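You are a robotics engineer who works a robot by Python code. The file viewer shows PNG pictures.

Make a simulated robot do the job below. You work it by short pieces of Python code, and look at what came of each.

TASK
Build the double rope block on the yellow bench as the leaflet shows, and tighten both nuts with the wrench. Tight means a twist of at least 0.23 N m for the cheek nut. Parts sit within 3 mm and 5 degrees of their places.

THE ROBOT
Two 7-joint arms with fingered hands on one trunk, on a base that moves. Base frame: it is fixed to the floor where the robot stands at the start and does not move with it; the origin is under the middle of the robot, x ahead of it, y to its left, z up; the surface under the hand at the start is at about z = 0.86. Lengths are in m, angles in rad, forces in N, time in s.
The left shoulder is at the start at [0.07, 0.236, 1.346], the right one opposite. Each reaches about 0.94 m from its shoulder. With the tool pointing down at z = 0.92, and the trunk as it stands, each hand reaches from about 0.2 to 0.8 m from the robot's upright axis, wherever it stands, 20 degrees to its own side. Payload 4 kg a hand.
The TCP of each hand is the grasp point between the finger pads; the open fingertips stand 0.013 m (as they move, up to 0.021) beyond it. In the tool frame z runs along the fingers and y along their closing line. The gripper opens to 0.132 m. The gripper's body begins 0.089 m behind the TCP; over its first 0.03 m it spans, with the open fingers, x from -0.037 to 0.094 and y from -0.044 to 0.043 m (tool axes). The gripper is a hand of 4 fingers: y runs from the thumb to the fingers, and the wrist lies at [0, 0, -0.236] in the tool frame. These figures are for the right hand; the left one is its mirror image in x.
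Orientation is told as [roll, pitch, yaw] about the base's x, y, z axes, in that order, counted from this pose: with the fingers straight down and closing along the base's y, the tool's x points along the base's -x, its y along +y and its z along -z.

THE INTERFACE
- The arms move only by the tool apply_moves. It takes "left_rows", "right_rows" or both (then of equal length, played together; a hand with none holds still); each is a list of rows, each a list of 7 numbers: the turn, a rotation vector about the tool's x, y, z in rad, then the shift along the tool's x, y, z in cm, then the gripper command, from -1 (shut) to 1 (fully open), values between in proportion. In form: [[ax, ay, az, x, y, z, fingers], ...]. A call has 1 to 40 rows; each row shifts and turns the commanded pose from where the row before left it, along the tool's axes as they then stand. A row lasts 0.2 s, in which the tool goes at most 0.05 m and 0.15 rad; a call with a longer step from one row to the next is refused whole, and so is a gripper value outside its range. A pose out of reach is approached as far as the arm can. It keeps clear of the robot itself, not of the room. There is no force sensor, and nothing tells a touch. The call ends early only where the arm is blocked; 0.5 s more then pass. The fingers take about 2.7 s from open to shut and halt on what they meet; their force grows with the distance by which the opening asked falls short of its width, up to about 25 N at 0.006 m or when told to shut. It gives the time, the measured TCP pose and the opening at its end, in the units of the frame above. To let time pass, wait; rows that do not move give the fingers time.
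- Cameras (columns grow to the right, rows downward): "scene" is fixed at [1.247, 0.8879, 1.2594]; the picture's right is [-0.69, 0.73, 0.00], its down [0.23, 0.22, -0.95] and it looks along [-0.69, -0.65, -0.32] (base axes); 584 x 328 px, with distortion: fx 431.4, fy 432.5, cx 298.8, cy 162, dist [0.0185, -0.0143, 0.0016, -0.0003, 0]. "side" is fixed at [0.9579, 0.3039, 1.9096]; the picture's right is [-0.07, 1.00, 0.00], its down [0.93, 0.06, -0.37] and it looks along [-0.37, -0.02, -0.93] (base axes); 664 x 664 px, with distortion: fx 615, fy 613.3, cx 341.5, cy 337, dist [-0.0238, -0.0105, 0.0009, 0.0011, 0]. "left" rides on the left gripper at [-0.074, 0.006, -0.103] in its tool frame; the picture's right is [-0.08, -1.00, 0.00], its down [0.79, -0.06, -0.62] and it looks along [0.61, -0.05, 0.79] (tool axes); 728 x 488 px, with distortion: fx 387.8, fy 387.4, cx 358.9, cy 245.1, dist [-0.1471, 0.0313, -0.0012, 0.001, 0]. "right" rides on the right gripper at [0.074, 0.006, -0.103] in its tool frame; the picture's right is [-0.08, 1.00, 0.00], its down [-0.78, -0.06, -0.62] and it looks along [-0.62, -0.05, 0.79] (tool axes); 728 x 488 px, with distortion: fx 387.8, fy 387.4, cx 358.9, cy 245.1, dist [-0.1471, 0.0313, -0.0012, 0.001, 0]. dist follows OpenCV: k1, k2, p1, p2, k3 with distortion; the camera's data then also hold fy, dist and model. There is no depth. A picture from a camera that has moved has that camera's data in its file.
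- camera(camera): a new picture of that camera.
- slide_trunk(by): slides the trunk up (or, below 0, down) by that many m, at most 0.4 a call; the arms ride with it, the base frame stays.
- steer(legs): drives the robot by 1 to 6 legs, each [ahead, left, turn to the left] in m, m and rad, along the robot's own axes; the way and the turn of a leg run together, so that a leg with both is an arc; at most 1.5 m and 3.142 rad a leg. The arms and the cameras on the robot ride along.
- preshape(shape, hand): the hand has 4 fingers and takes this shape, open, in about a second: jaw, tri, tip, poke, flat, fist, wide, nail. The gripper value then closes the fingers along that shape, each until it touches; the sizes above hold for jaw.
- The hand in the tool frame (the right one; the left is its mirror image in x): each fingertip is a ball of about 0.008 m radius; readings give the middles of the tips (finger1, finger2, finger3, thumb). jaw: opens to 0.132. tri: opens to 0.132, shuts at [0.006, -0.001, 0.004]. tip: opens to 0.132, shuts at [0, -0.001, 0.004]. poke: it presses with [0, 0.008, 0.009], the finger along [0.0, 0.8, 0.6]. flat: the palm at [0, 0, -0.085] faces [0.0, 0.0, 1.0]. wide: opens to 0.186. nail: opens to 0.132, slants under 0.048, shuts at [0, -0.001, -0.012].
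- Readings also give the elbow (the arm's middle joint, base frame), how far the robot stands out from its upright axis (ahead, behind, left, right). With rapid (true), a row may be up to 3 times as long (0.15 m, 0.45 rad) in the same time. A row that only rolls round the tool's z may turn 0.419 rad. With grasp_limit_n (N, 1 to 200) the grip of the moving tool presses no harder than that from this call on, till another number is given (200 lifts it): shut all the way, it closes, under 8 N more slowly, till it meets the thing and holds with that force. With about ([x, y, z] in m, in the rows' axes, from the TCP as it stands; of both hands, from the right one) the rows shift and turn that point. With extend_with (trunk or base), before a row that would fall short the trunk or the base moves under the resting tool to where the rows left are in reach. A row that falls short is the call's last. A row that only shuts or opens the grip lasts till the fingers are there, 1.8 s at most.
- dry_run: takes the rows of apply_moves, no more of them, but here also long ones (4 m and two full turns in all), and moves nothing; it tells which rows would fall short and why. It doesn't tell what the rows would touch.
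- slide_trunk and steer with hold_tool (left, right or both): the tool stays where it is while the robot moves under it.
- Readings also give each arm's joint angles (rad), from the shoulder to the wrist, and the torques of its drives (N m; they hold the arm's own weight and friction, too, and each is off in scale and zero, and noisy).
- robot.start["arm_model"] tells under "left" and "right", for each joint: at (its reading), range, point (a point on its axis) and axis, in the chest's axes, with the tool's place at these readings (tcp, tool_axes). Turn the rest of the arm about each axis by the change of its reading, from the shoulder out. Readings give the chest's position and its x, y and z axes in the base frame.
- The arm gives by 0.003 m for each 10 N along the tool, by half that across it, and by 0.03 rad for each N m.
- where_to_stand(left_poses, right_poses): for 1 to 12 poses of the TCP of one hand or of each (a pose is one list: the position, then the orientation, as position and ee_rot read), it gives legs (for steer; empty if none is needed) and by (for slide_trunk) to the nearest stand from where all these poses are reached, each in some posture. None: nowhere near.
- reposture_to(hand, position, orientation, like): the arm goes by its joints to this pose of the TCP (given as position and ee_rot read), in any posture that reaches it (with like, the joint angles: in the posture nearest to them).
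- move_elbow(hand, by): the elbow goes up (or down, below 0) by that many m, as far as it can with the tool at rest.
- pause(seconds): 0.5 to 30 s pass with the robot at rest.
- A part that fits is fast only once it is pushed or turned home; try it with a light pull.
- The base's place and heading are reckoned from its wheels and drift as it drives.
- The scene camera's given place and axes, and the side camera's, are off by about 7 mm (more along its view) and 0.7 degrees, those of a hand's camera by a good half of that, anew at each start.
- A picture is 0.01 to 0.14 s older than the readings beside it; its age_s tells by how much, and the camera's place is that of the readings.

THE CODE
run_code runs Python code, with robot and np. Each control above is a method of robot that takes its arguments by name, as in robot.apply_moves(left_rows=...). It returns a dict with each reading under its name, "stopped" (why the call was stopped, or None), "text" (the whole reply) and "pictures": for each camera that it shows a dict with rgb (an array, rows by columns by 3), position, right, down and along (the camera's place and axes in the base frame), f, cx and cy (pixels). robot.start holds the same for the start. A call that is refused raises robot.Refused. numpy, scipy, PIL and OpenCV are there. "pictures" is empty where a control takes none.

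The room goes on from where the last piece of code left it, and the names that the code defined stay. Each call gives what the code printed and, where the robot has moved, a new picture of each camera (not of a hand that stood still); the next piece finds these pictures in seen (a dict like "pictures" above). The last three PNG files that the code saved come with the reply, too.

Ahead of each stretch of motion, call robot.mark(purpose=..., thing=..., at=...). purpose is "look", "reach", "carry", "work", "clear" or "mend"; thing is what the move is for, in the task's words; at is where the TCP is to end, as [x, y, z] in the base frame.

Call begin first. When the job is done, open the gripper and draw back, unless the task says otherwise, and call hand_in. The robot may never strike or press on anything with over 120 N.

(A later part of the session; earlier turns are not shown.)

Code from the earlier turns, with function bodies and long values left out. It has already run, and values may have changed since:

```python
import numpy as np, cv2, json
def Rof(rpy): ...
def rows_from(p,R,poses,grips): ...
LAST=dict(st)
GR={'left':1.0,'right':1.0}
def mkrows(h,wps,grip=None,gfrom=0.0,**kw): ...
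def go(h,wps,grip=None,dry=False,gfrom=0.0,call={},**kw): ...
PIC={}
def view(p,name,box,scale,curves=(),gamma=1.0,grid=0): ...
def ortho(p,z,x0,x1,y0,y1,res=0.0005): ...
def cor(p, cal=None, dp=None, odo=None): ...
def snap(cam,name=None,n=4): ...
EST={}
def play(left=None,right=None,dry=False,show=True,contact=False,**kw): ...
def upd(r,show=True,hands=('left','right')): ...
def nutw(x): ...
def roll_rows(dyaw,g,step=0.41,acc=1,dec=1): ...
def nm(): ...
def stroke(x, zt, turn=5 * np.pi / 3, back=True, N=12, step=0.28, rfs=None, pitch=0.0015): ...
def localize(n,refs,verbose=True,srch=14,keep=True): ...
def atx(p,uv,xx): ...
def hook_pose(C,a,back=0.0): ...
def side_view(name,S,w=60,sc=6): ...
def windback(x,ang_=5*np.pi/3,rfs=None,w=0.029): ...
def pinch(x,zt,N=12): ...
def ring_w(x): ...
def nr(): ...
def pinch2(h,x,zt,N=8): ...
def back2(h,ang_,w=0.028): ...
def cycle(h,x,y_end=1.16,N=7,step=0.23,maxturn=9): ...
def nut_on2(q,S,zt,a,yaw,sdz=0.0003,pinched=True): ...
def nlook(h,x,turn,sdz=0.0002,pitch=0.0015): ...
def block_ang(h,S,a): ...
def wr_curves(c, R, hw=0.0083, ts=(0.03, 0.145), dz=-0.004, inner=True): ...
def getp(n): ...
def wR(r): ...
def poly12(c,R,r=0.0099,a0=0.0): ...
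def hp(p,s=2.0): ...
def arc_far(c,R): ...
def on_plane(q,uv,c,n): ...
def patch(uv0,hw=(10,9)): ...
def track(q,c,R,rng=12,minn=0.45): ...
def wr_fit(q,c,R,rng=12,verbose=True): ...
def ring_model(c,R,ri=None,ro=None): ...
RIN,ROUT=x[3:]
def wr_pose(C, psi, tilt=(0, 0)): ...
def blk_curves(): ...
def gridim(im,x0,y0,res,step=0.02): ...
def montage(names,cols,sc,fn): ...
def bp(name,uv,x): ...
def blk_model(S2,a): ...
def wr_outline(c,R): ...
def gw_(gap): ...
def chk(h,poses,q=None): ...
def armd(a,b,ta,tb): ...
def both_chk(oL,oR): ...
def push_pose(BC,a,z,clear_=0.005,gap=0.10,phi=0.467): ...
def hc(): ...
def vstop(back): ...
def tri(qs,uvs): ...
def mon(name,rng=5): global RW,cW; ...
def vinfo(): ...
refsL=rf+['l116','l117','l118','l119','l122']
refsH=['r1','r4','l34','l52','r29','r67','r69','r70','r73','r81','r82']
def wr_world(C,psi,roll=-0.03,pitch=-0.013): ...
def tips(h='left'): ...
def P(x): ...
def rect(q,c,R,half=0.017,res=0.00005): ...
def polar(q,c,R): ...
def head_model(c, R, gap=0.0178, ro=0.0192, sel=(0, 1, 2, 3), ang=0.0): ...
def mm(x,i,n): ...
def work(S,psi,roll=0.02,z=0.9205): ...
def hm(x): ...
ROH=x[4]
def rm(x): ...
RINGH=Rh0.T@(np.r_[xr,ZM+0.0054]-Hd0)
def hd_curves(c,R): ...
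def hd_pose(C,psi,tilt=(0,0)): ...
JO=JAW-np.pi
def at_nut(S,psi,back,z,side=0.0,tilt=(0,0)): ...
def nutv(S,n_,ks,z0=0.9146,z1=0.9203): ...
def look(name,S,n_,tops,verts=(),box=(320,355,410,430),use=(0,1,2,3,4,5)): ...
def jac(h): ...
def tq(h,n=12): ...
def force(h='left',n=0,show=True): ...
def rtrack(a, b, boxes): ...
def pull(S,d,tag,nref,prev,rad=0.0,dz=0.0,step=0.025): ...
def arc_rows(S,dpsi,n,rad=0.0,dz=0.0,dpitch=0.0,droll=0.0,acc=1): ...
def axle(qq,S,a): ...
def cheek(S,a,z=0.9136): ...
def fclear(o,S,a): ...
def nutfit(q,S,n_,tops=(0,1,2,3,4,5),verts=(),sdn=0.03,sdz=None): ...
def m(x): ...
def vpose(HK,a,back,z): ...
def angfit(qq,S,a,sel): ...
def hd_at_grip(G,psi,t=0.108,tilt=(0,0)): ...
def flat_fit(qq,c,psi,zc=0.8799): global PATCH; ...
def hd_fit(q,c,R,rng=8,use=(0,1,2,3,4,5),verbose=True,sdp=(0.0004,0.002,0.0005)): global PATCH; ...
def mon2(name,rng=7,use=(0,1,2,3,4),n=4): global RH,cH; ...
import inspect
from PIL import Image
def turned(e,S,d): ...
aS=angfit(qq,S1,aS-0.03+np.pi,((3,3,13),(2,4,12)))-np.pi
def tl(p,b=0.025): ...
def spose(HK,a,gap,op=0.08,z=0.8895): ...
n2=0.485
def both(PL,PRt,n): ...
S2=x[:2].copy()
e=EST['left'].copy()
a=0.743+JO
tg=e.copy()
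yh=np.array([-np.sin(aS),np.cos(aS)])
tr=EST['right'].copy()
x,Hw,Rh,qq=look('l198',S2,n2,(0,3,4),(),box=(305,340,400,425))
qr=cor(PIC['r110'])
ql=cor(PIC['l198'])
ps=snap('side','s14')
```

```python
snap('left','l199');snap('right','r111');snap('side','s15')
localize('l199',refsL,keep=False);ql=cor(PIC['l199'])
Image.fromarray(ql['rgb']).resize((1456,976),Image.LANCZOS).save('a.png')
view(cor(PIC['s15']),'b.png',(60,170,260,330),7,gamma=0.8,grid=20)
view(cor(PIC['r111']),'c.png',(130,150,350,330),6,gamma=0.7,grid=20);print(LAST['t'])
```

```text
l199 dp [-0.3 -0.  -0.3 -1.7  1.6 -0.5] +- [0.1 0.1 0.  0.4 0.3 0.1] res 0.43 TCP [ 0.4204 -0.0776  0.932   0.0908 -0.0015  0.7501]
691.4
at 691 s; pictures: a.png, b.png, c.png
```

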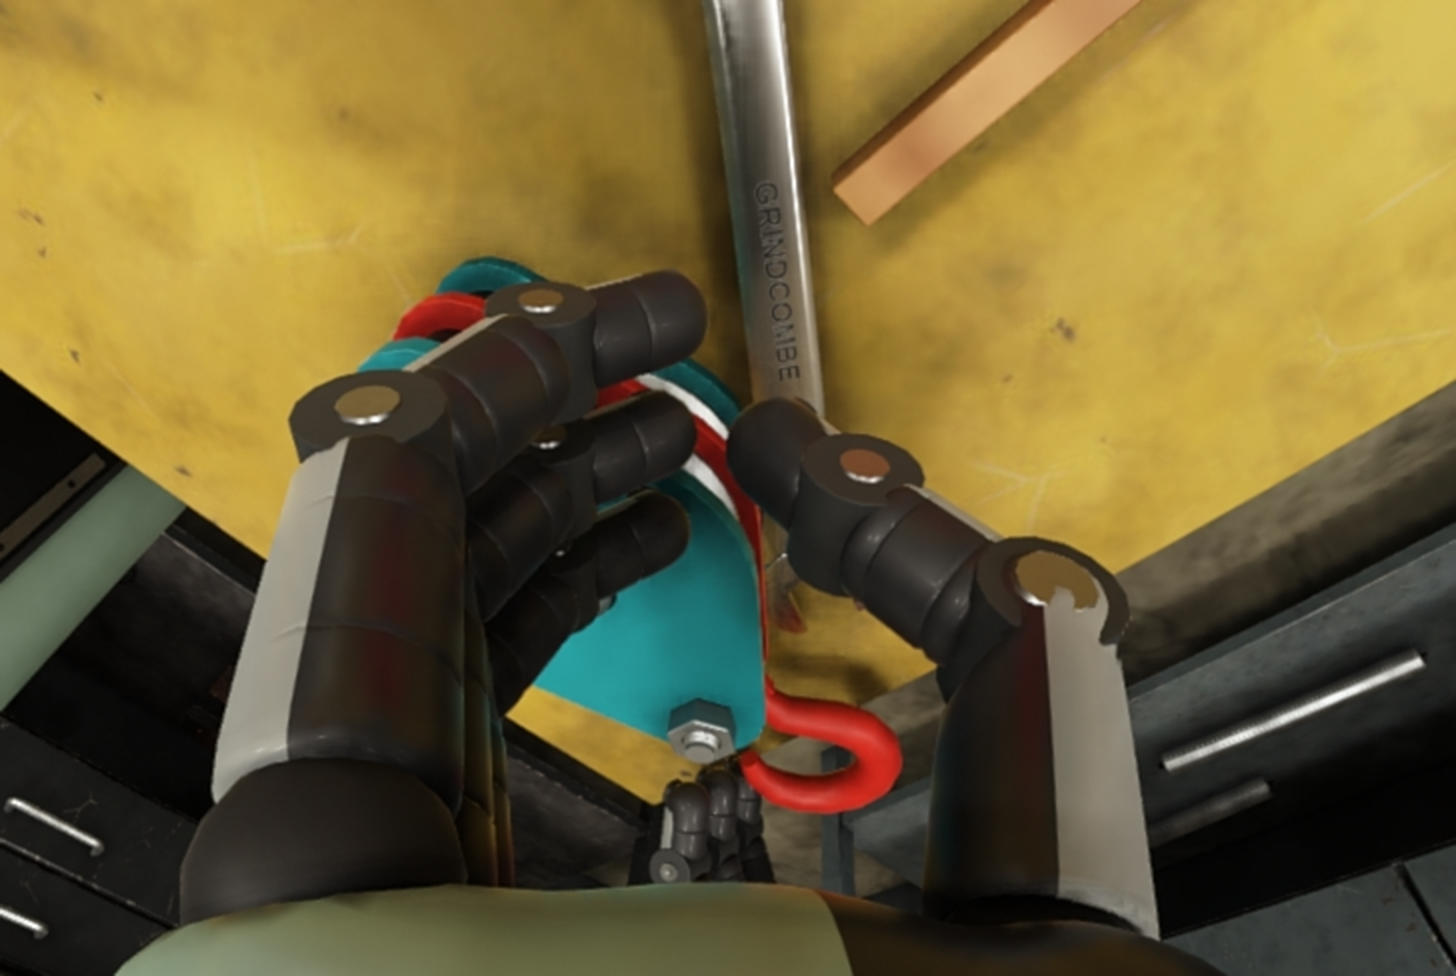

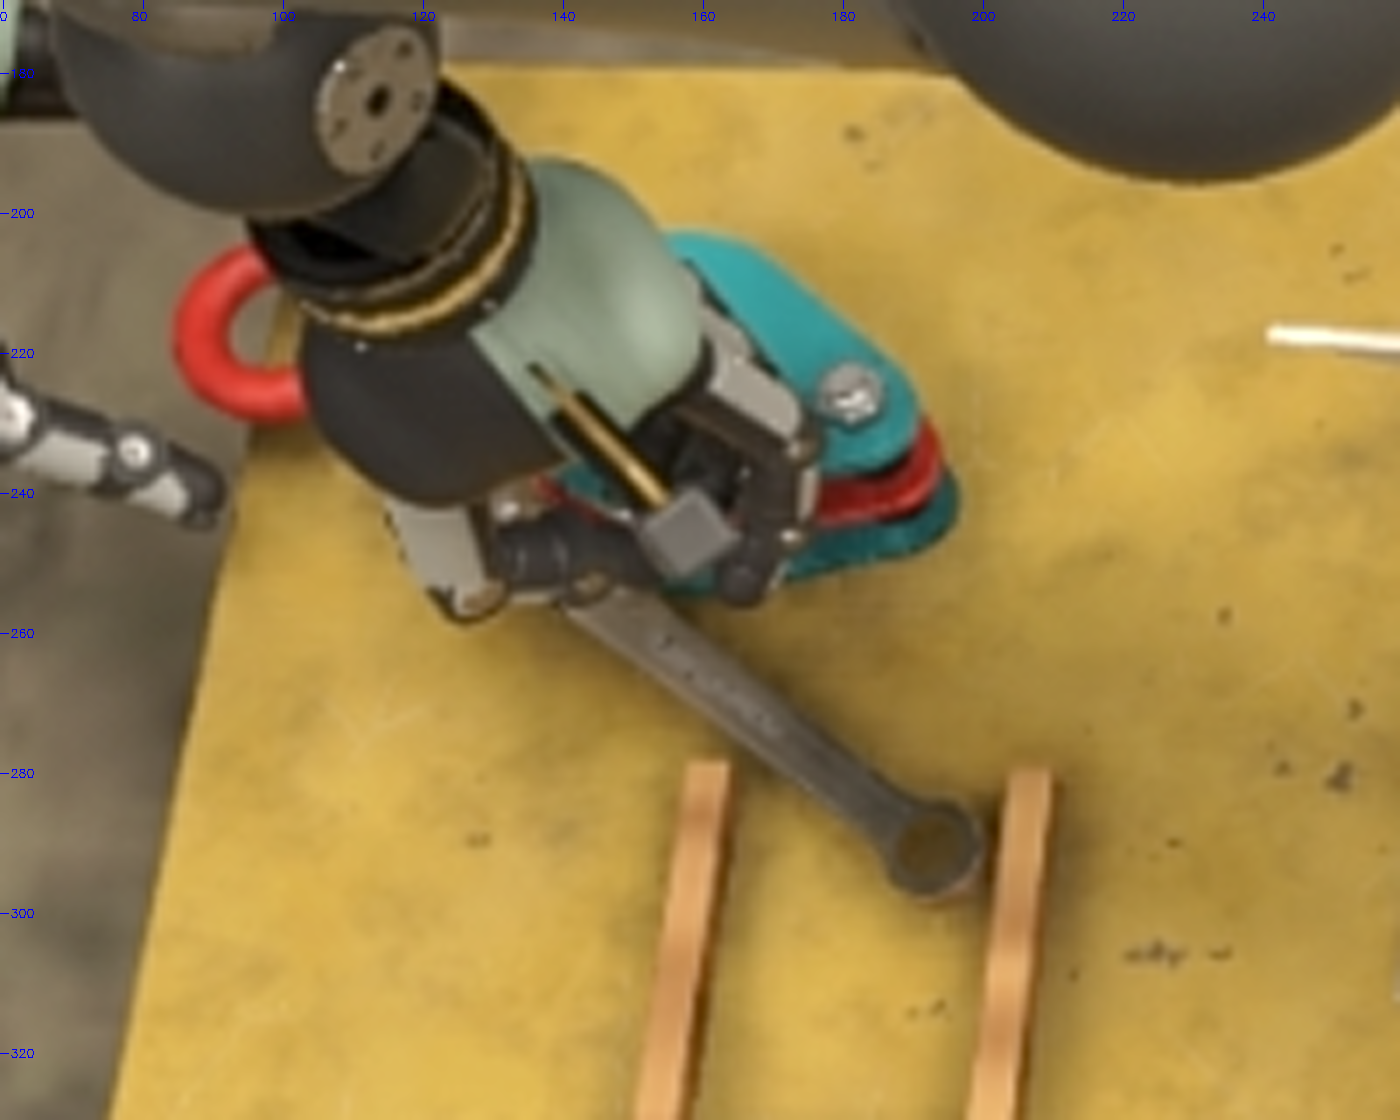

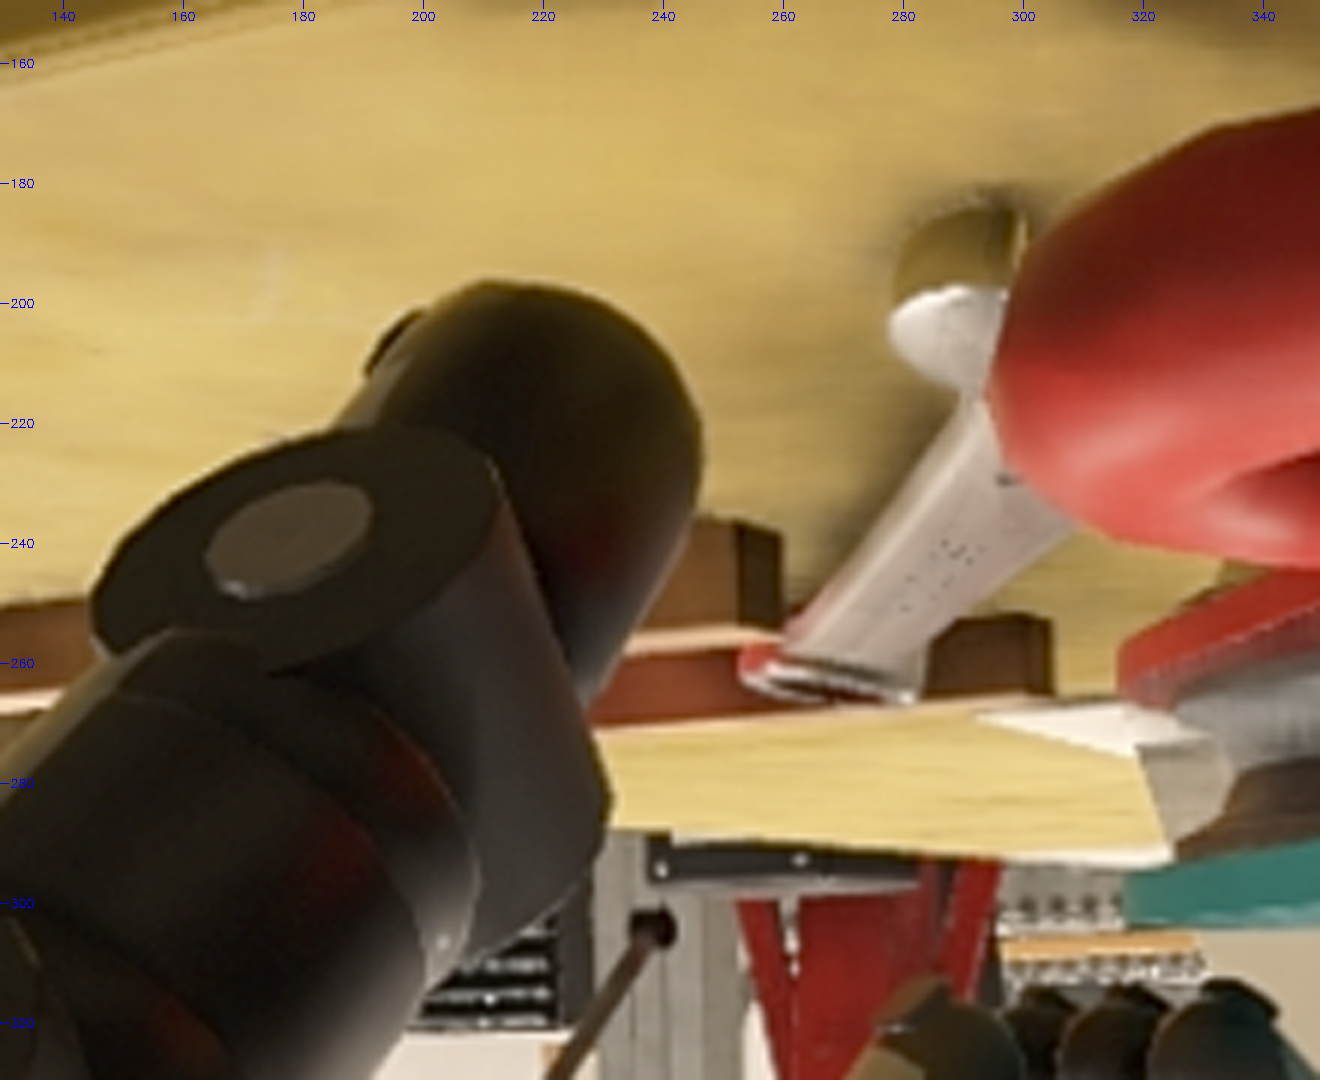

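```python
o=ortho(ql,0.8665,0.32,0.53,-0.19,0.04,0.00022)
def grid(o,x0,y0,res,st=0.02):
    o=np.ascontiguousarray(o)
    for x in np.arange(np.ceil(x0/st)*st,x0+o.shape[0]*res,st):
        r=int((x-x0)/res);cv2.line(o,(0,r),(o.shape[1],r),(0,0,255),1);cv2.putText(o,'%.2f'%x,(2,r-2),0,0.45,(0,0,255),1)
    for y in np.arange(np.ceil(y0/st)*st,y0+o.shape[1]*res,st):
        c=int((y-y0)/res);cv2.line(o,(c,0),(c,o.shape[0]),(0,0,255),1);cv2.putText(o,'%.2f'%y,(c+2,12),0,0.45,(0,0,255),1)
    return o
Image.fromarray(grid(o,0.32,-0.19,0.00022)).save('a.png')
o=ortho(cor(PIC['s15']),0.868,0.32,0.53,-0.19,0.04,0.00022);Image.fromarray(grid(o,0.32,-0.19,0.00022)).save('b.png')
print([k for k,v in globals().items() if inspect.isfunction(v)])
print(RINGH,ROUT,ROH)
```

```text
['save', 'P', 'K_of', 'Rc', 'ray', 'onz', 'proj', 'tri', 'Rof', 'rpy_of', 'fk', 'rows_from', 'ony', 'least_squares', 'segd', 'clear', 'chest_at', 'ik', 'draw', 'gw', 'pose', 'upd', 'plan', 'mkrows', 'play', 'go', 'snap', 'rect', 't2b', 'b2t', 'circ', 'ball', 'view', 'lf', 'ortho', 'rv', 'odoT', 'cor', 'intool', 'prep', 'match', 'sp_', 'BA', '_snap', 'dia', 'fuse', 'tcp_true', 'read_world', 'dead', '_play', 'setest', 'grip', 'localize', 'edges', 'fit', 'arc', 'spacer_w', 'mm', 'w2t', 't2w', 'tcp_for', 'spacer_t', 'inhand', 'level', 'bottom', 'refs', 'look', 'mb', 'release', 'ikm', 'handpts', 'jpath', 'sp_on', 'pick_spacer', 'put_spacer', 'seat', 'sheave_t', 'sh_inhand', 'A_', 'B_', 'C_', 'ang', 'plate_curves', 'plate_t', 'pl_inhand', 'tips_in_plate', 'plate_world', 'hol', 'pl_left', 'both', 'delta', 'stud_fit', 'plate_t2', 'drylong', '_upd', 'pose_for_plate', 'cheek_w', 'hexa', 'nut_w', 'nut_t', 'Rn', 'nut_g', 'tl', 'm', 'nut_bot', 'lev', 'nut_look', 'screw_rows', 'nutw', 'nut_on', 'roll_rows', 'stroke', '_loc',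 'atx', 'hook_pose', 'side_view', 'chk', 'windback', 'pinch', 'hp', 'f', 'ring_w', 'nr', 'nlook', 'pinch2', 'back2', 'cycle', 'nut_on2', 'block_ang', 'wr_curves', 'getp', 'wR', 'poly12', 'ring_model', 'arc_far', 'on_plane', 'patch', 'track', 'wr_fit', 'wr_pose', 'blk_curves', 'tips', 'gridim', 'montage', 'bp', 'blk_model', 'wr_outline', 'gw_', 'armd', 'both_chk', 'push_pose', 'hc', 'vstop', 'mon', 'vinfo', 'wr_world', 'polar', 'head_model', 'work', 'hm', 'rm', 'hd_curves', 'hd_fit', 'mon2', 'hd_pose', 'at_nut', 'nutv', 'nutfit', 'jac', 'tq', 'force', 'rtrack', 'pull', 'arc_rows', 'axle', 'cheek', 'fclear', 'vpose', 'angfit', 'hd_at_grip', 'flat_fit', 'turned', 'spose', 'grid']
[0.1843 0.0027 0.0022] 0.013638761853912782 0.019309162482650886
at 691 s; pictures: a.png, b.png
```

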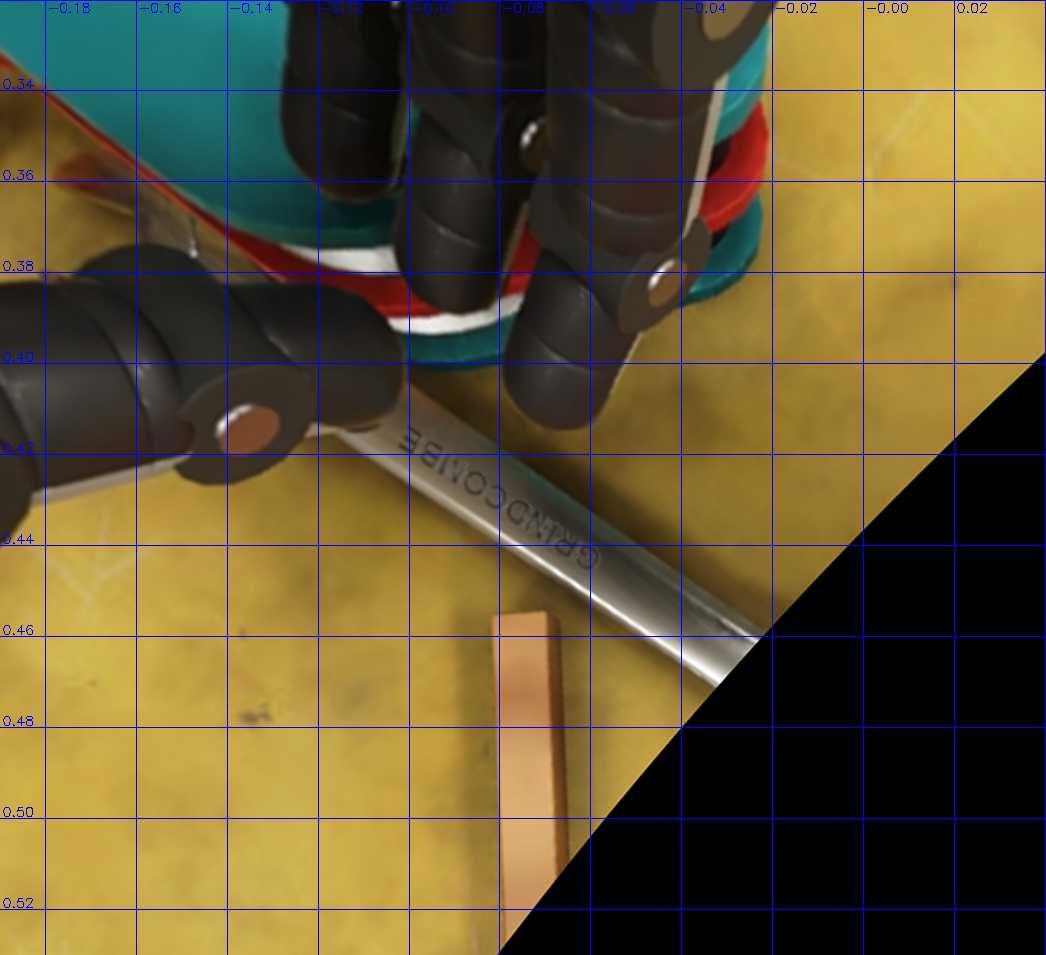

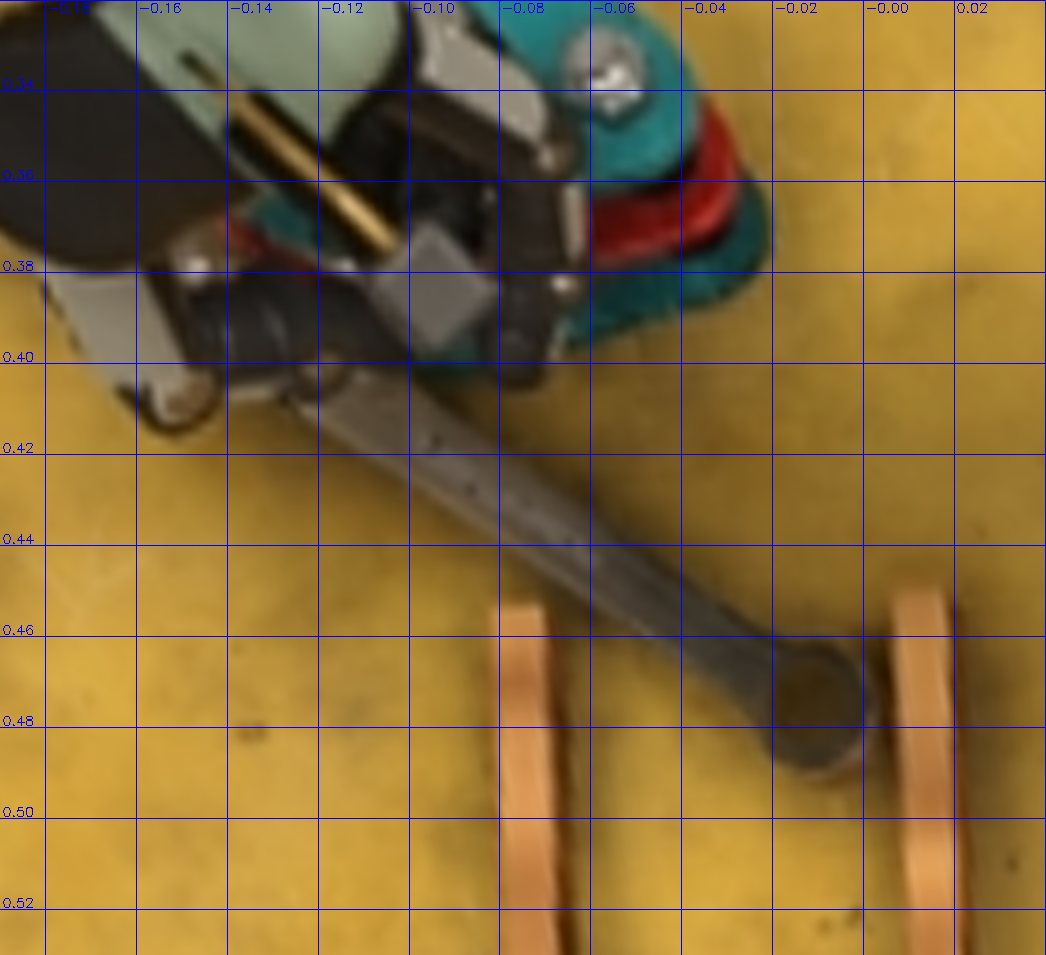

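```python
names=[n for n in PIC if n.startswith('l') and n[1:].isdigit() and 118<=int(n[1:])<=183]
names.sort(key=lambda n:int(n[1:]))
for n in names:
    p=PIC[n];print(n,p['stand'],p['tcp'].round(4),p['rpy'].round(2),(p['tips'][:,1:]*1000).round(1).tolist())
```

```text
l118 1 [ 0.4078 -0.0447  0.8974] [0.   0.   1.26] [[22.4, 4.9], [21.0, 4.8], [21.4, 5.1], [-23.0, 3.8]]
l119 1 [ 0.4061 -0.0451  0.8975] [0.   0.   1.26] [[22.4, 4.9], [21.0, 4.8], [21.4, 5.1], [-23.0, 3.8]]
l120 1 [ 0.4068 -0.0453  0.8741] [-0.01 -0.    1.26] [[20.9, 5.3], [21.0, 4.8], [21.4, 5.1], [-23.0, 3.8]]
l121 1 [ 0.4072 -0.0451  0.8959] [-0.   -0.    1.26] [[6.0, 4.6], [5.9, 5.8], [5.6, 4.9], [-8.7, 4.2]]
l122 1 [ 0.4072 -0.045   0.8953] [-0.   -0.    1.26] [[0.2, 3.2], [7.4, 6.1], [0.2, 3.1], [-5.8, 2.8]]
l123 1 [ 0.4062 -0.0443  0.8656] [ 0.09 -0.    1.28] [[102.9, -11.8], [22.0, -9.9], [101.7, -12.0], [-24.2, -13.1]]
l124 1 [ 0.4083 -0.0432  0.8867] [ 0.09 -0.    1.27] [[79.5, 2.8], [12.7, -10.2], [86.1, 1.2], [-16.7, -12.9]]
l125 1 [ 0.4727 -0.031   0.8735] [0.17 0.   1.6 ] [[78.0, 4.3], [12.7, -10.2], [83.1, 2.2], [-16.3, -12.4]]
l126 1 [ 0.4759 -0.0332  0.8918] [0.   0.01 1.59] [[21.3, 4.8], [20.4, 5.0], [21.1, 5.1], [-24.3, 2.8]]
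l127 1 [ 0.4731 -0.0312  0.8815] [ 0.02 -0.    1.59] [[21.3, 4.8], [20.4, 5.0], [21.1, 5.1], [-23.4, 3.0]]
l128 1 [ 0.4752 -0.0323  0.8799] [ 0.02 -0.    1.59] [[13.2, 4.3], [13.3, 5.4], [11.8, 5.4], [-18.9, 3.3]]
l129 1 [ 0.5039 -0.0318  0.896 ] [0.02 0.   1.59] [[11.5, 5.8], [12.1, 6.2], [11.8, 5.4], [-18.9, 3.3]]
l130 1 [ 0.5041 -0.032   0.896 ] [ 0.02 -0.    1.59] [[-3.4, 3.3], [9.3, 8.2], [-2.9, 2.7], [0.8, -1.0]]
l131 1 [ 0.5042 -0.0321  0.896 ] [ 0.02 -0.    1.59] [[22.3, 5.8], [21.7, 4.7], [21.9, 5.8], [-23.8, 3.8]]
l132 1 [ 0.5066 -0.0338  0.8789] [0.04 0.   1.57] [[22.3, 5.8], [21.7, 4.7], [21.9, 5.8], [-23.8, 3.8]]
l133 1 [ 0.5074 -0.0333  0.8812] [0.04 0.   1.57] [[11.8, 5.5], [10.8, 4.9], [10.4, 5.0], [-14.3, 3.7]]
l135 1 [ 0.5077 -0.0335  0.8803] [ 0.02 -0.01  1.58] [[20.5, 5.7], [21.5, 4.8], [21.3, 4.7], [-22.9, 4.1]]
l136 1 [ 0.5063 -0.0333  0.8802] [ 0.03 -0.01  1.58] [[12.8, 3.6], [11.4, 4.9], [12.5, 3.3], [-12.4, 2.3]]
l137 1 [ 0.5065 -0.0341  0.8845] [ 0.02 -0.01  1.58] [[14.6, 4.9], [12.6, 5.7], [14.0, 4.7], [-14.7, 3.4]]
l138 1 [ 0.5057 -0.03    0.8796] [ 0.02 -0.    1.58] [[18.9, 4.6], [20.7, 5.3], [20.0, 5.2], [-21.1, 3.8]]
l139 1 [ 0.5053 -0.0302  0.8799] [ 0.02 -0.01  1.58] [[11.7, 4.9], [13.2, 4.7], [12.2, 5.3], [-21.1, 3.8]]
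l140 1 [ 0.5053 -0.0301  0.8797] [ 0.02 -0.01  1.58] [[8.3, 4.6], [10.6, 4.8], [9.7, 4.2], [-20.0, 3.1]]
l142 1 [ 0.5092 -0.0328  0.8796] [ 0.02 -0.    1.57] [[21.3, 5.1], [20.8, 4.4], [21.9, 4.9], [-24.0, 4.2]]
l143 1 [ 0.5094 -0.0328  0.8806] [ 0.02 -0.    1.57] [[12.4, 3.5], [10.8, 4.8], [9.3, 4.8], [-12.7, 1.6]]
l144 1 [ 0.5081 -0.0324  0.8844] [0.02 0.   1.58] [[10.9, 4.9], [9.3, 5.8], [8.5, 4.7], [-9.5, -0.1]]
l145 1 [ 0.5089 -0.0334  0.8802] [ 0.02 -0.    1.57] [[22.7, 4.7], [23.1, 5.7], [22.5, 4.9], [-25.3, 3.6]]
l146 1 [ 0.5078 -0.0325  0.8794] [ 0.02 -0.    1.6 ] [[21.8, 5.1], [21.7, 5.2], [21.6, 5.2], [-23.0, 4.3]]
l147 1 [ 0.509  -0.0323  0.8796] [ 0.02 -0.    1.61] [[14.0, 5.4], [14.1, 4.8], [14.1, 5.0], [-17.4, 2.9]]
l148 1 [ 0.5087 -0.0336  0.885 ] [ 0.02 -0.    1.61] [[14.0, 5.4], [14.1, 4.8], [14.1, 5.0], [-17.4, 2.9]]
l149 1 [ 0.5086 -0.0336  0.8849] [ 0.02 -0.    1.61] [[14.0, 5.4], [14.1, 4.8], [14.1, 5.0], [-17.4, 2.9]]
l150 1 [ 0.5074 -0.034   0.8917] [0.02 0.   1.61] [[4.4, 2.7], [7.9, 4.8], [3.1, 2.8], [-1.6, -1.4]]
l151 1 [ 0.5074 -0.034   0.8917] [0.02 0.   1.61] [[4.4, 2.7], [7.9, 4.8], [3.1, 2.8], [-1.6, -1.4]]
l152 1 [ 0.4618 -0.0328  0.8997] [0.04 0.   1.6 ] [[22.5, 4.8], [21.7, 5.1], [21.9, 6.3], [-23.3, 4.3]]
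l153 1 [ 0.4621 -0.0358  0.8782] [ 0.05 -0.    1.6 ] [[10.4, 4.3], [9.2, 3.9], [9.0, 4.8], [-8.2, -0.6]]
l154 1 [ 0.4621 -0.0358  0.8783] [ 0.05 -0.    1.6 ] [[6.2, 4.2], [6.2, 5.4], [4.4, 3.7], [-6.4, 2.2]]
l155 1 [ 0.4621 -0.0358  0.8783] [ 0.05 -0.    1.6 ] [[6.2, 4.2], [6.2, 5.4], [4.4, 3.7], [-6.4, 2.2]]
l156 1 [ 0.4956 -0.034   0.877 ] [0.05 0.   1.66] [[24.1, 4.3], [24.2, 4.7], [24.9, 5.9], [-25.3, 3.7]]
l157 1 [ 0.496  -0.0294  0.8798] [ 0.02 -0.    1.58] [[15.5, 5.3], [15.5, 4.9], [16.1, 3.8], [-15.8, 2.3]]
l158 1 [ 0.496  -0.0294  0.8798] [ 0.02 -0.    1.58] [[15.5, 5.3], [15.5, 4.9], [16.1, 3.8], [-15.8, 2.3]]
l159 1 [ 0.4881 -0.018   0.8798] [0.02 0.   2.02] [[15.5, 4.9], [15.6, 3.7], [15.7, 3.5], [-15.8, 2.3]]
l160 1 [ 0.4988 -0.0401  0.9044] [-0.    0.   -1.14] [[22.4, 4.9], [22.9, 5.1], [21.5, 6.0], [-24.1, 3.4]]
l161 1 [ 0.4986 -0.0382  0.8805] [ 0.02  0.   -1.14] [[22.4, 4.9], [22.9, 5.1], [21.5, 6.0], [-24.1, 3.4]]
l162 1 [ 0.4989 -0.0378  0.8803] [ 0.02  0.   -1.14] [[15.1, 5.1], [15.2, 5.4], [14.9, 4.8], [-16.1, 2.8]]
l163 1 [ 0.5006 -0.038   0.8934] [ 0.02  0.   -1.14] [[15.1, 5.1], [15.2, 5.4], [14.9, 4.8], [-16.1, 2.8]]
l164 1 [ 0.4425 -0.0419  0.9314] [0.02 0.02 0.74] [[15.1, 5.1], [15.2, 5.4], [14.9, 4.8], [-16.1, 2.8]]
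l165 1 [ 0.441  -0.0493  0.9208] [0.02 0.03 0.73] [[15.1, 5.1], [15.2, 5.4], [14.9, 4.8], [-16.1, 2.8]]
l166 1 [ 0.4361 -0.0556  0.9207] [0.02 0.04 0.74] [[15.1, 5.1], [15.2, 5.4], [14.9, 4.8], [-16.1, 2.8]]
l167 1 [ 0.4305 -0.0654  0.9208] [0.03 0.03 0.74] [[15.1, 5.1], [15.2, 5.4], [14.9, 4.8], [-16.1, 2.8]]
l168 1 [ 0.4392 -0.0767  0.9212] [0.02 0.04 0.6 ] [[15.1, 5.1], [15.2, 5.4], [14.9, 4.8], [-16.1, 2.8]]
l169 1 [ 0.4468 -0.088   0.9217] [0.02 0.04 0.48] [[15.1, 5.1], [15.2, 5.4], [14.9, 4.8], [-16.1, 2.8]]
l170 1 [ 0.4545 -0.1024  0.9221] [0.03 0.04 0.32] [[15.1, 5.1], [15.2, 5.4], [14.9, 4.8], [-14.8, 3.0]]
l171 1 [ 0.4582 -0.1155  0.9204] [0.02 0.03 0.2 ] [[15.4, 5.7], [15.6, 4.8], [14.9, 4.8], [-14.8, 3.0]]
l172 1 [ 0.4604 -0.1243  0.9212] [0.02 0.03 0.14] [[14.8, 4.9], [15.6, 4.9], [13.7, 4.9], [-14.8, 3.0]]
l173 1 [ 0.4612 -0.1305  0.9198] [0.03 0.03 0.06] [[14.8, 4.9], [15.6, 4.9], [14.2, 5.3], [-14.8, 3.0]]
l174 1 [ 0.4621 -0.1514  0.9209] [ 0.03  0.04 -0.12] [[14.8, 4.9], [15.6, 4.9], [14.5, 4.8], [-16.0, 3.3]]
l175 1 [ 0.4616 -0.1515  0.9219] [ 0.02  0.04 -0.12] [[14.8, 4.9], [15.6, 4.9], [14.5, 4.8], [-16.0, 3.3]]
l176 1 [ 0.4618 -0.1587  0.9224] [ 0.01  0.06 -0.18] [[14.8, 4.9], [15.6, 4.9], [14.5, 4.8], [-16.0, 3.3]]
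l177 1 [ 0.4572 -0.1793  0.9228] [ 0.02  0.02 -0.38] [[16.6, 4.9], [15.6, 4.9], [14.5, 4.8], [-14.6, 3.1]]
l178 1 [ 0.4802 -0.1714  0.9233] [ 0.02  0.04 -0.28] [[15.2, 4.5], [15.6, 4.9], [14.5, 4.8], [-17.0, 3.2]]
l179 1 [0.4777 0.0426 0.9311] [0.03 0.05 0.5 ] [[15.2, 4.5], [15.6, 4.9], [14.5, 4.8], [-17.0, 3.2]]
l180 1 [ 0.5062 -0.0295  0.8959] [0.03 0.07 1.31] [[15.2, 4.5], [15.6, 4.9], [14.5, 4.8], [-17.0, 3.2]]
l181 1 [ 0.5033 -0.0364  0.8772] [0.07 0.   1.35] [[21.6, 5.3], [21.7, 4.9], [21.8, 4.6], [-23.9, 3.9]]
l182 1 [ 0.5035 -0.0364  0.8769] [0.06 0.   1.35] [[7.9, 2.9], [8.8, 2.6], [7.1, 2.8], [-7.1, 0.6]]
l183 1 [ 0.5035 -0.0364  0.8769] [0.06 0.   1.35] [[7.9, 2.9], [8.8, 2.6], [7.1, 2.8], [-7.1, 0.6]]
at 691 s; pictures: none, as the robot has not moved
```

```python
Image.fromarray(np.hstack([view(PIC[n],None,(150,60,600,400),1.7,gamma=0.7) for n in('l123','l124')])).save('a.png')
sp=[(n,p['tcp'].round(4).tolist(),p['rpy'].round(2).tolist(),(p['tips']*1000).round(1).tolist()) for n,p in PIC.items() if 'tips' in p and p['tips'][:,1].max()>0.078 and p['tips'][1,1]<0.07]
for s in sp[:40]: print(s)
```

```text
('r1', [0.3142, -0.0947, 0.9985], [-0.0, 0.0, 1.57], [[23.6, 102.4, -11.6], [-0.4, 32.9, 4.8], [-23.3, 102.1, -12.4], [0.0, -33.6, 3.8]])
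('r2', [0.2704, -0.0373, 0.906], [0.0, -0.0, 1.57], [[22.1, 100.8, -9.8], [0.4, 25.7, 5.6], [-23.0, 100.2, -10.6], [0.2, -28.7, 2.3]])
('r3', [0.268, -0.0377, 0.8757], [0.0, -0.0, 1.57], [[22.5, 94.0, -5.3], [0.3, 14.8, 4.9], [-23.1, 94.0, -4.5], [0.1, -16.6, 3.4]])
('r4', [0.3588, -0.1218, 0.9622], [-0.0, 0.0, 1.57], [[22.5, 94.0, -5.3], [-0.3, 4.6, 4.0], [-23.1, 94.0, -4.5], [0.2, -7.5, 3.0]])
('r5', [0.2755, -0.037, 0.9011], [0.0, 0.0, 1.57], [[23.0, 101.7, -12.0], [0.4, 24.4, 5.3], [-23.2, 101.5, -12.5], [0.1, -25.2, 3.1]])
('r6', [0.2762, -0.0384, 0.8753], [0.0, -0.0, 1.57], [[23.2, 93.7, -5.4], [0.1, 15.4, 5.9], [-22.5, 94.0, -6.1], [0.7, -16.8, 2.9]])
('r7', [0.2771, -0.0373, 0.8807], [0.0, -0.0, 1.57], [[23.0, 88.1, -1.5], [0.1, 15.4, 5.9], [-23.0, 87.9, -1.0], [0.7, -16.8, 2.9]])
('r8', [0.2769, -0.0373, 0.8805], [0.0, -0.0, 1.57], [[23.0, 88.1, -1.5], [0.1, 15.4, 5.9], [-23.0, 87.9, -1.0], [0.7, -16.8, 2.9]])
('r9', [0.3603, -0.1222, 0.9533], [0.03, -0.0, 1.57], [[23.4, 87.1, -0.9], [0.3, 14.5, 5.3], [-22.7, 87.4, -0.9], [-0.6, -18.3, 4.2]])
('r10', [0.3576, -0.1227, 0.9442], [0.0, 0.0, 1.57], [[23.4, 86.9, 0.4], [0.3, 14.5, 5.3], [-23.7, 87.1, -0.3], [-0.6, -18.3, 4.2]])
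('r11', [0.3589, -0.1232, 0.9244], [0.01, -0.0, 1.57], [[23.5, 86.2, -0.5], [0.3, 15.2, 5.1], [-23.2, 85.7, -1.0], [-0.6, -18.3, 4.2]])
('r12', [0.3582, -0.1225, 0.8821], [0.0, -0.01, 1.57], [[23.5, 86.2, -0.5], [0.3, 15.2, 5.1], [-23.2, 85.7, -1.0], [-0.6, -18.3, 4.2]])
('r14', [0.3544, -0.3384, 1.0009], [0.0, 0.0, 1.24], [[23.2, 100.4, -10.1], [-0.8, 23.9, 6.1], [-23.5, 100.2, -9.9], [0.3, -25.8, 3.8]])
('l4', [0.6267, 0.1213, 0.904], [0.0, 0.0, 1.57], [[-22.8, 98.7, -9.2], [-0.4, 24.5, 4.6], [23.1, 98.2, -8.1], [0.5, -25.8, 3.0]])
('l5', [0.6272, 0.1183, 0.8737], [0.0, 0.0, 1.57], [[-22.9, 101.6, -11.2], [0.0, 18.3, 4.3], [22.7, 102.7, -10.8], [0.5, -21.8, 2.5]])
('l6', [0.3527, -0.0124, 0.9604], [0.0, -0.0, 1.57], [[-23.0, 87.7, -1.3], [-0.1, 14.7, 5.7], [23.8, 86.8, -1.0], [-0.3, -18.9, 3.2]])
('l7a', [0.3516, -0.0103, 0.9413], [0.0, -0.0, 1.57], [[-23.0, 87.7, -1.3], [-0.1, 14.7, 5.7], [23.8, 86.8, -1.0], [-0.3, -18.9, 3.2]])
('l7b', [0.3521, -0.011, 0.9297], [0.0, -0.0, 1.57], [[-23.0, 87.7, -1.3], [-0.1, 14.7, 5.7], [23.8, 86.8, -1.0], [-0.3, -18.9, 3.2]])
('l8', [0.352, -0.0115, 0.8805], [0.0, -0.0, 1.57], [[-23.0, 87.7, -1.3], [-0.1, 14.7, 5.7], [23.8, 86.8, -1.0], [-0.3, -18.9, 3.2]])
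('l17', [0.5207, -0.0036, 0.9131], [0.01, -0.0, 1.58], [[-23.0, 100.0, -9.5], [-0.4, 53.3, 5.1], [22.4, 103.5, -12.6], [0.5, -54.8, 4.2]])
('l18', [0.5207, -0.0051, 0.879], [-0.01, 0.0, 1.58], [[-23.0, 100.0, -9.5], [-0.4, 53.3, 5.1], [22.4, 103.5, -12.6], [0.5, -54.8, 4.2]])
('r26', [0.5224, -0.1311, 0.8798], [0.0, -0.29, 1.58], [[23.1, 97.8, -7.5], [0.2, 41.4, 5.0], [-22.2, 103.1, -13.4], [-0.4, -44.7, 3.9]])
('l19', [0.5207, -0.0052, 0.8791], [-0.01, -0.0, 1.58], [[-23.7, 83.6, 2.4], [0.1, 47.0, 5.5], [23.4, 83.1, 2.0], [0.0, -50.7, 3.3]])
('l20', [0.521, -0.0044, 0.8974], [-0.0, 0.0, 1.58], [[-23.7, 83.6, 2.4], [0.1, 47.0, 5.5], [22.9, 82.2, 2.5], [0.0, -50.0, 3.4]])
('l21', [0.3554, -0.0664, 0.9423], [-0.02, 0.01, 1.62], [[-23.7, 83.6, 2.4], [0.1, 47.0, 5.5], [22.9, 82.2, 2.5], [0.0, -50.0, 3.4]])
('l22', [0.3557, -0.0668, 0.9333], [-0.02, 0.02, 1.62], [[-23.7, 83.6, 2.4], [0.1, 47.0, 5.5], [22.9, 82.2, 2.5], [0.0, -50.0, 3.4]])
('l23', [0.3555, -0.0672, 0.9144], [-0.01, 0.02, 1.62], [[-23.7, 83.6, 2.4], [0.1, 47.0, 5.5], [22.9, 82.2, 2.5], [0.0, -50.0, 3.4]])
('l24', [0.3553, -0.0672, 0.8906], [-0.01, 0.02, 1.62], [[-23.7, 83.6, 2.4], [0.1, 47.0, 5.5], [22.9, 82.2, 2.5], [0.4, -51.3, 3.4]])
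('l25', [0.3549, -0.0687, 0.8889], [-0.01, 0.02, 1.62], [[-23.2, 100.5, -9.5], [0.2, 57.8, 5.0], [22.4, 102.8, -11.3], [-0.3, -59.3, 2.8]])
('l26', [0.6874, 0.4037, 0.9084], [0.0, -0.0, 1.57], [[-22.8, 99.1, -9.6], [-0.1, 23.7, 5.3], [22.4, 102.8, -11.3], [-0.4, -26.8, 3.3]])
('l27', [0.6857, 0.3985, 0.8749], [-0.0, 0.0, 1.57], [[-22.8, 99.1, -9.6], [-0.3, 17.8, 4.9], [22.4, 102.8, -11.3], [-0.1, -20.3, 2.9]])
('l28', [0.3585, -0.1236, 0.9619], [0.0, 0.0, 1.57], [[-23.3, 95.9, -7.3], [0.1, 15.3, 5.1], [23.0, 96.0, -6.0], [0.5, -17.9, 3.8]])
('l29a', [0.3583, -0.1225, 0.9433], [0.0, 0.0, 1.57], [[-23.3, 95.9, -7.3], [-0.1, 15.8, 4.6], [23.0, 96.0, -6.0], [0.5, -17.9, 3.8]])
('l29b', [0.3574, -0.1237, 0.9286], [0.0, 0.0, 1.57], [[-23.3, 95.9, -7.3], [-0.1, 15.8, 4.6], [23.0, 96.0, -6.0], [0.5, -17.9, 3.8]])
('l30', [0.3585, -0.1238, 0.9049], [0.0, 0.0, 1.57], [[-23.3, 95.9, -7.3], [-0.1, 15.8, 4.6], [23.0, 96.0, -6.0], [0.5, -17.9, 3.8]])
('l31', [0.6315, 0.5957, 1.0015], [-0.0, -0.0, 1.57], [[-22.6, 102.1, -12.4], [-0.1, 25.2, 5.0], [23.2, 103.5, -13.5], [0.1, -25.6, 4.5]])
('l32', [0.4716, 0.6273, 0.9031], [-0.0, -0.0, 1.57], [[-22.6, 102.1, -12.4], [-0.1, 25.2, 5.0], [23.2, 103.5, -13.5], [0.1, -25.6, 4.5]])
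('l33', [0.4729, 0.6276, 0.8764], [-0.0, -0.0, 1.57], [[-22.8, 94.8, -5.6], [-0.9, 16.7, 4.7], [23.0, 94.9, -6.1], [0.0, -17.4, 4.6]])
('l34', [0.3552, -0.0115, 0.961], [0.0, -0.0, 1.58], [[-22.8, 90.5, -2.8], [0.4, 16.2, 6.5], [22.8, 86.5, -1.0], [0.0, -17.4, 4.6]])
('l35a', [0.3546, -0.0116, 0.9442], [-0.0, -0.0, 1.58], [[-22.8, 90.5, -2.8], [0.4, 16.2, 6.5], [22.8, 86.5, -1.0], [0.0, -17.4, 4.6]])
at 691 s; pictures: a.png
```

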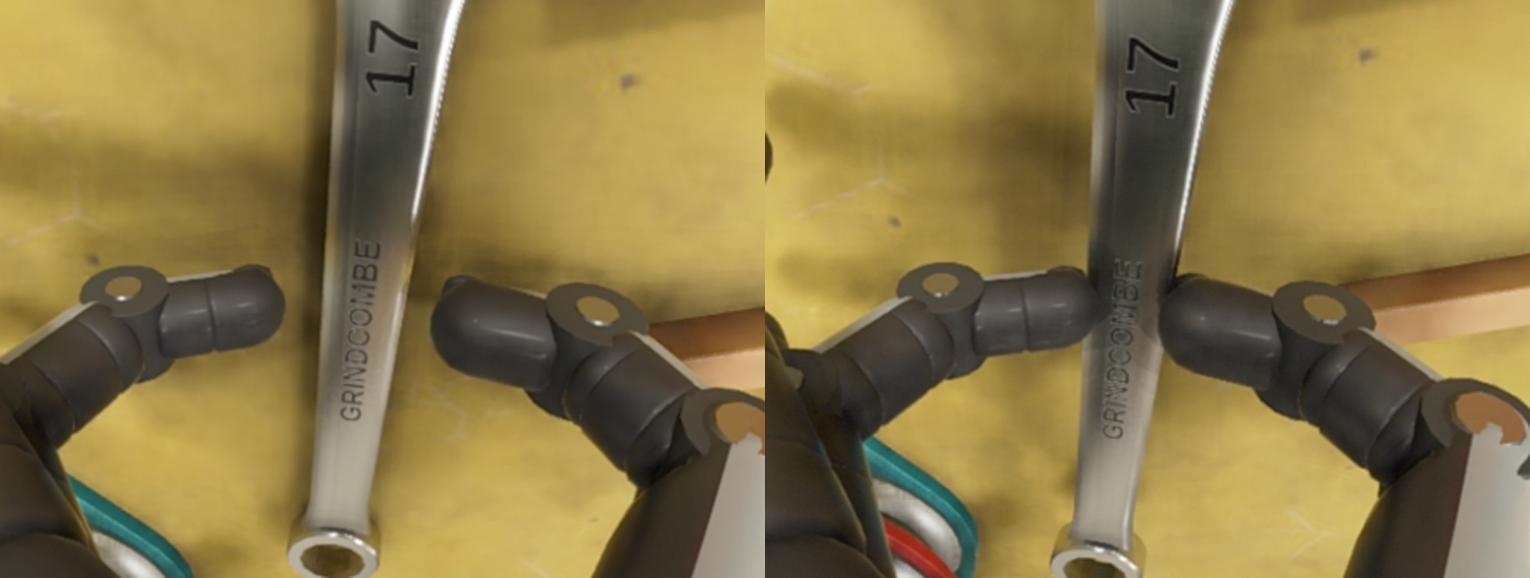

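```python
RC=np.array([0.476,-0.011])
PL=np.array([RC[0],RC[1],0.942,0.04,0,1.31])
e=EST['left'];W1=e.copy();W1[2]=0.946;W1[:2]+=0.15*(PL[:2]-e[:2]);W1[5]+=0.1*(PL[5]-e[5])
L=mkrows('left',[W1,PL],grip=gw_(0.04),v=0.025,w=0.12,rnd=0.01,acc=2,dec=2);n=len(L)
er=EST['right'];PR=er.copy();PR[:2]+=-0.085*np.array([np.cos(aS),np.sin(aS)])+0.006*yh;PR[2]+=0.012
u=0.5-0.5*np.cos(np.pi*np.arange(1,n+1)/n);ps=[]
for s in u:
    o=er+(PR-er)*s;o[:2]+=0.006*yh*(min(1,4*s)-s);ps.append((o[:3],Rof(o[3:])))
Rr=rows_from(er[:3],Rof(er[3:]),ps,[GR['right']]*n)
_=chk('left',[W1,PL])
robot.mark(purpose='mend',thing='wrench',at=[float(v) for v in PL[:3]])
play(left=L,right=Rr)
upd(robot.preshape(shape='tip',hand='left'));GR['left']=1.0
snap('left','l200');localize('l200',refsL+refsH,keep=False);ql=cor(PIC['l200']);tips()
Image.fromarray(ql['rgb']).resize((1456,976),Image.LANCZOS).save('a.png')
o=ortho(ql,0.8712,0.33,0.53,-0.19,0.05,0.00022);Image.fromarray(grid(o,0.33,-0.19,0.00022)).save('b.png')
```

```text
left [ 0.429 -0.068  0.946  0.091 -0.002  0.806] [ 1.65  0.04 -1.94  1.74 -1.23  0.11 -0.31] 0.0 leaflet 0.145 elbow [0.52 0.17 1.36] wrist [ 0.44 -0.08  1.26]
left [ 0.476 -0.011  0.942  0.04   0.     1.31 ] [ 1.63  0.27 -1.93  1.85 -1.22  0.    0.07] 0.0 leaflet 0.089 elbow [0.55 0.24 1.35] wrist [ 0.49 -0.01  1.26]
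left [0.4756, -0.0113, 0.9414] [0.035, -0.008, 1.308] gap 0.04 q [1.628, 0.257, -1.93, 1.857, -1.225, -0.01, 0.082] clr 0.092
right [0.3191, -0.3039, 0.9028] [0.006, -0.753, 1.39] gap 0.0775 q [1.363, 1.328, -1.976, 1.796, -0.775, 0.545, -1.262] clr 0.383
t 693.3 chest z 1.3446
 read-plan [ 0.4  0.8 -0.6 -5.  -8.   0.6]
 read-plan [-0.4 -0.7 -0.1  3.4 -6.  -6.9]
left [0.4755, -0.0114, 0.9414] [0.035, -0.006, 1.305] gap 0.1261 q [1.628, 0.257, -1.93, 1.857, -1.225, -0.01, 0.082] clr 0.092
right [0.3192, -0.3043, 0.9028] [0.008, -0.749, 1.389] gap 0.0775 q [1.363, 1.328, -1.976, 1.796, -0.777, 0.546, -1.262] clr 0.383
t 694.2 chest z 1.3446
l200 dp [ 0.3 -0.8 -0.2 -1.1  1.3 -1. ] +- [0.  0.  0.  0.1 0.1 0.1] res 0.49 TCP [ 0.4769 -0.0113  0.9414  0.0366 -0.0041  1.3067]
t 694.2 left gap 0.1261 [[97.5, -7.5], [72.0, 5.6], [97.7, -8.4], [-72.4, 3.2]] d2 144.4 tq [18.85, 0.58, 8.84, 0.44, 0.02, 0.04, -0.08]
at 694 s; pictures: scene, right, left, side, a.png, b.png
```

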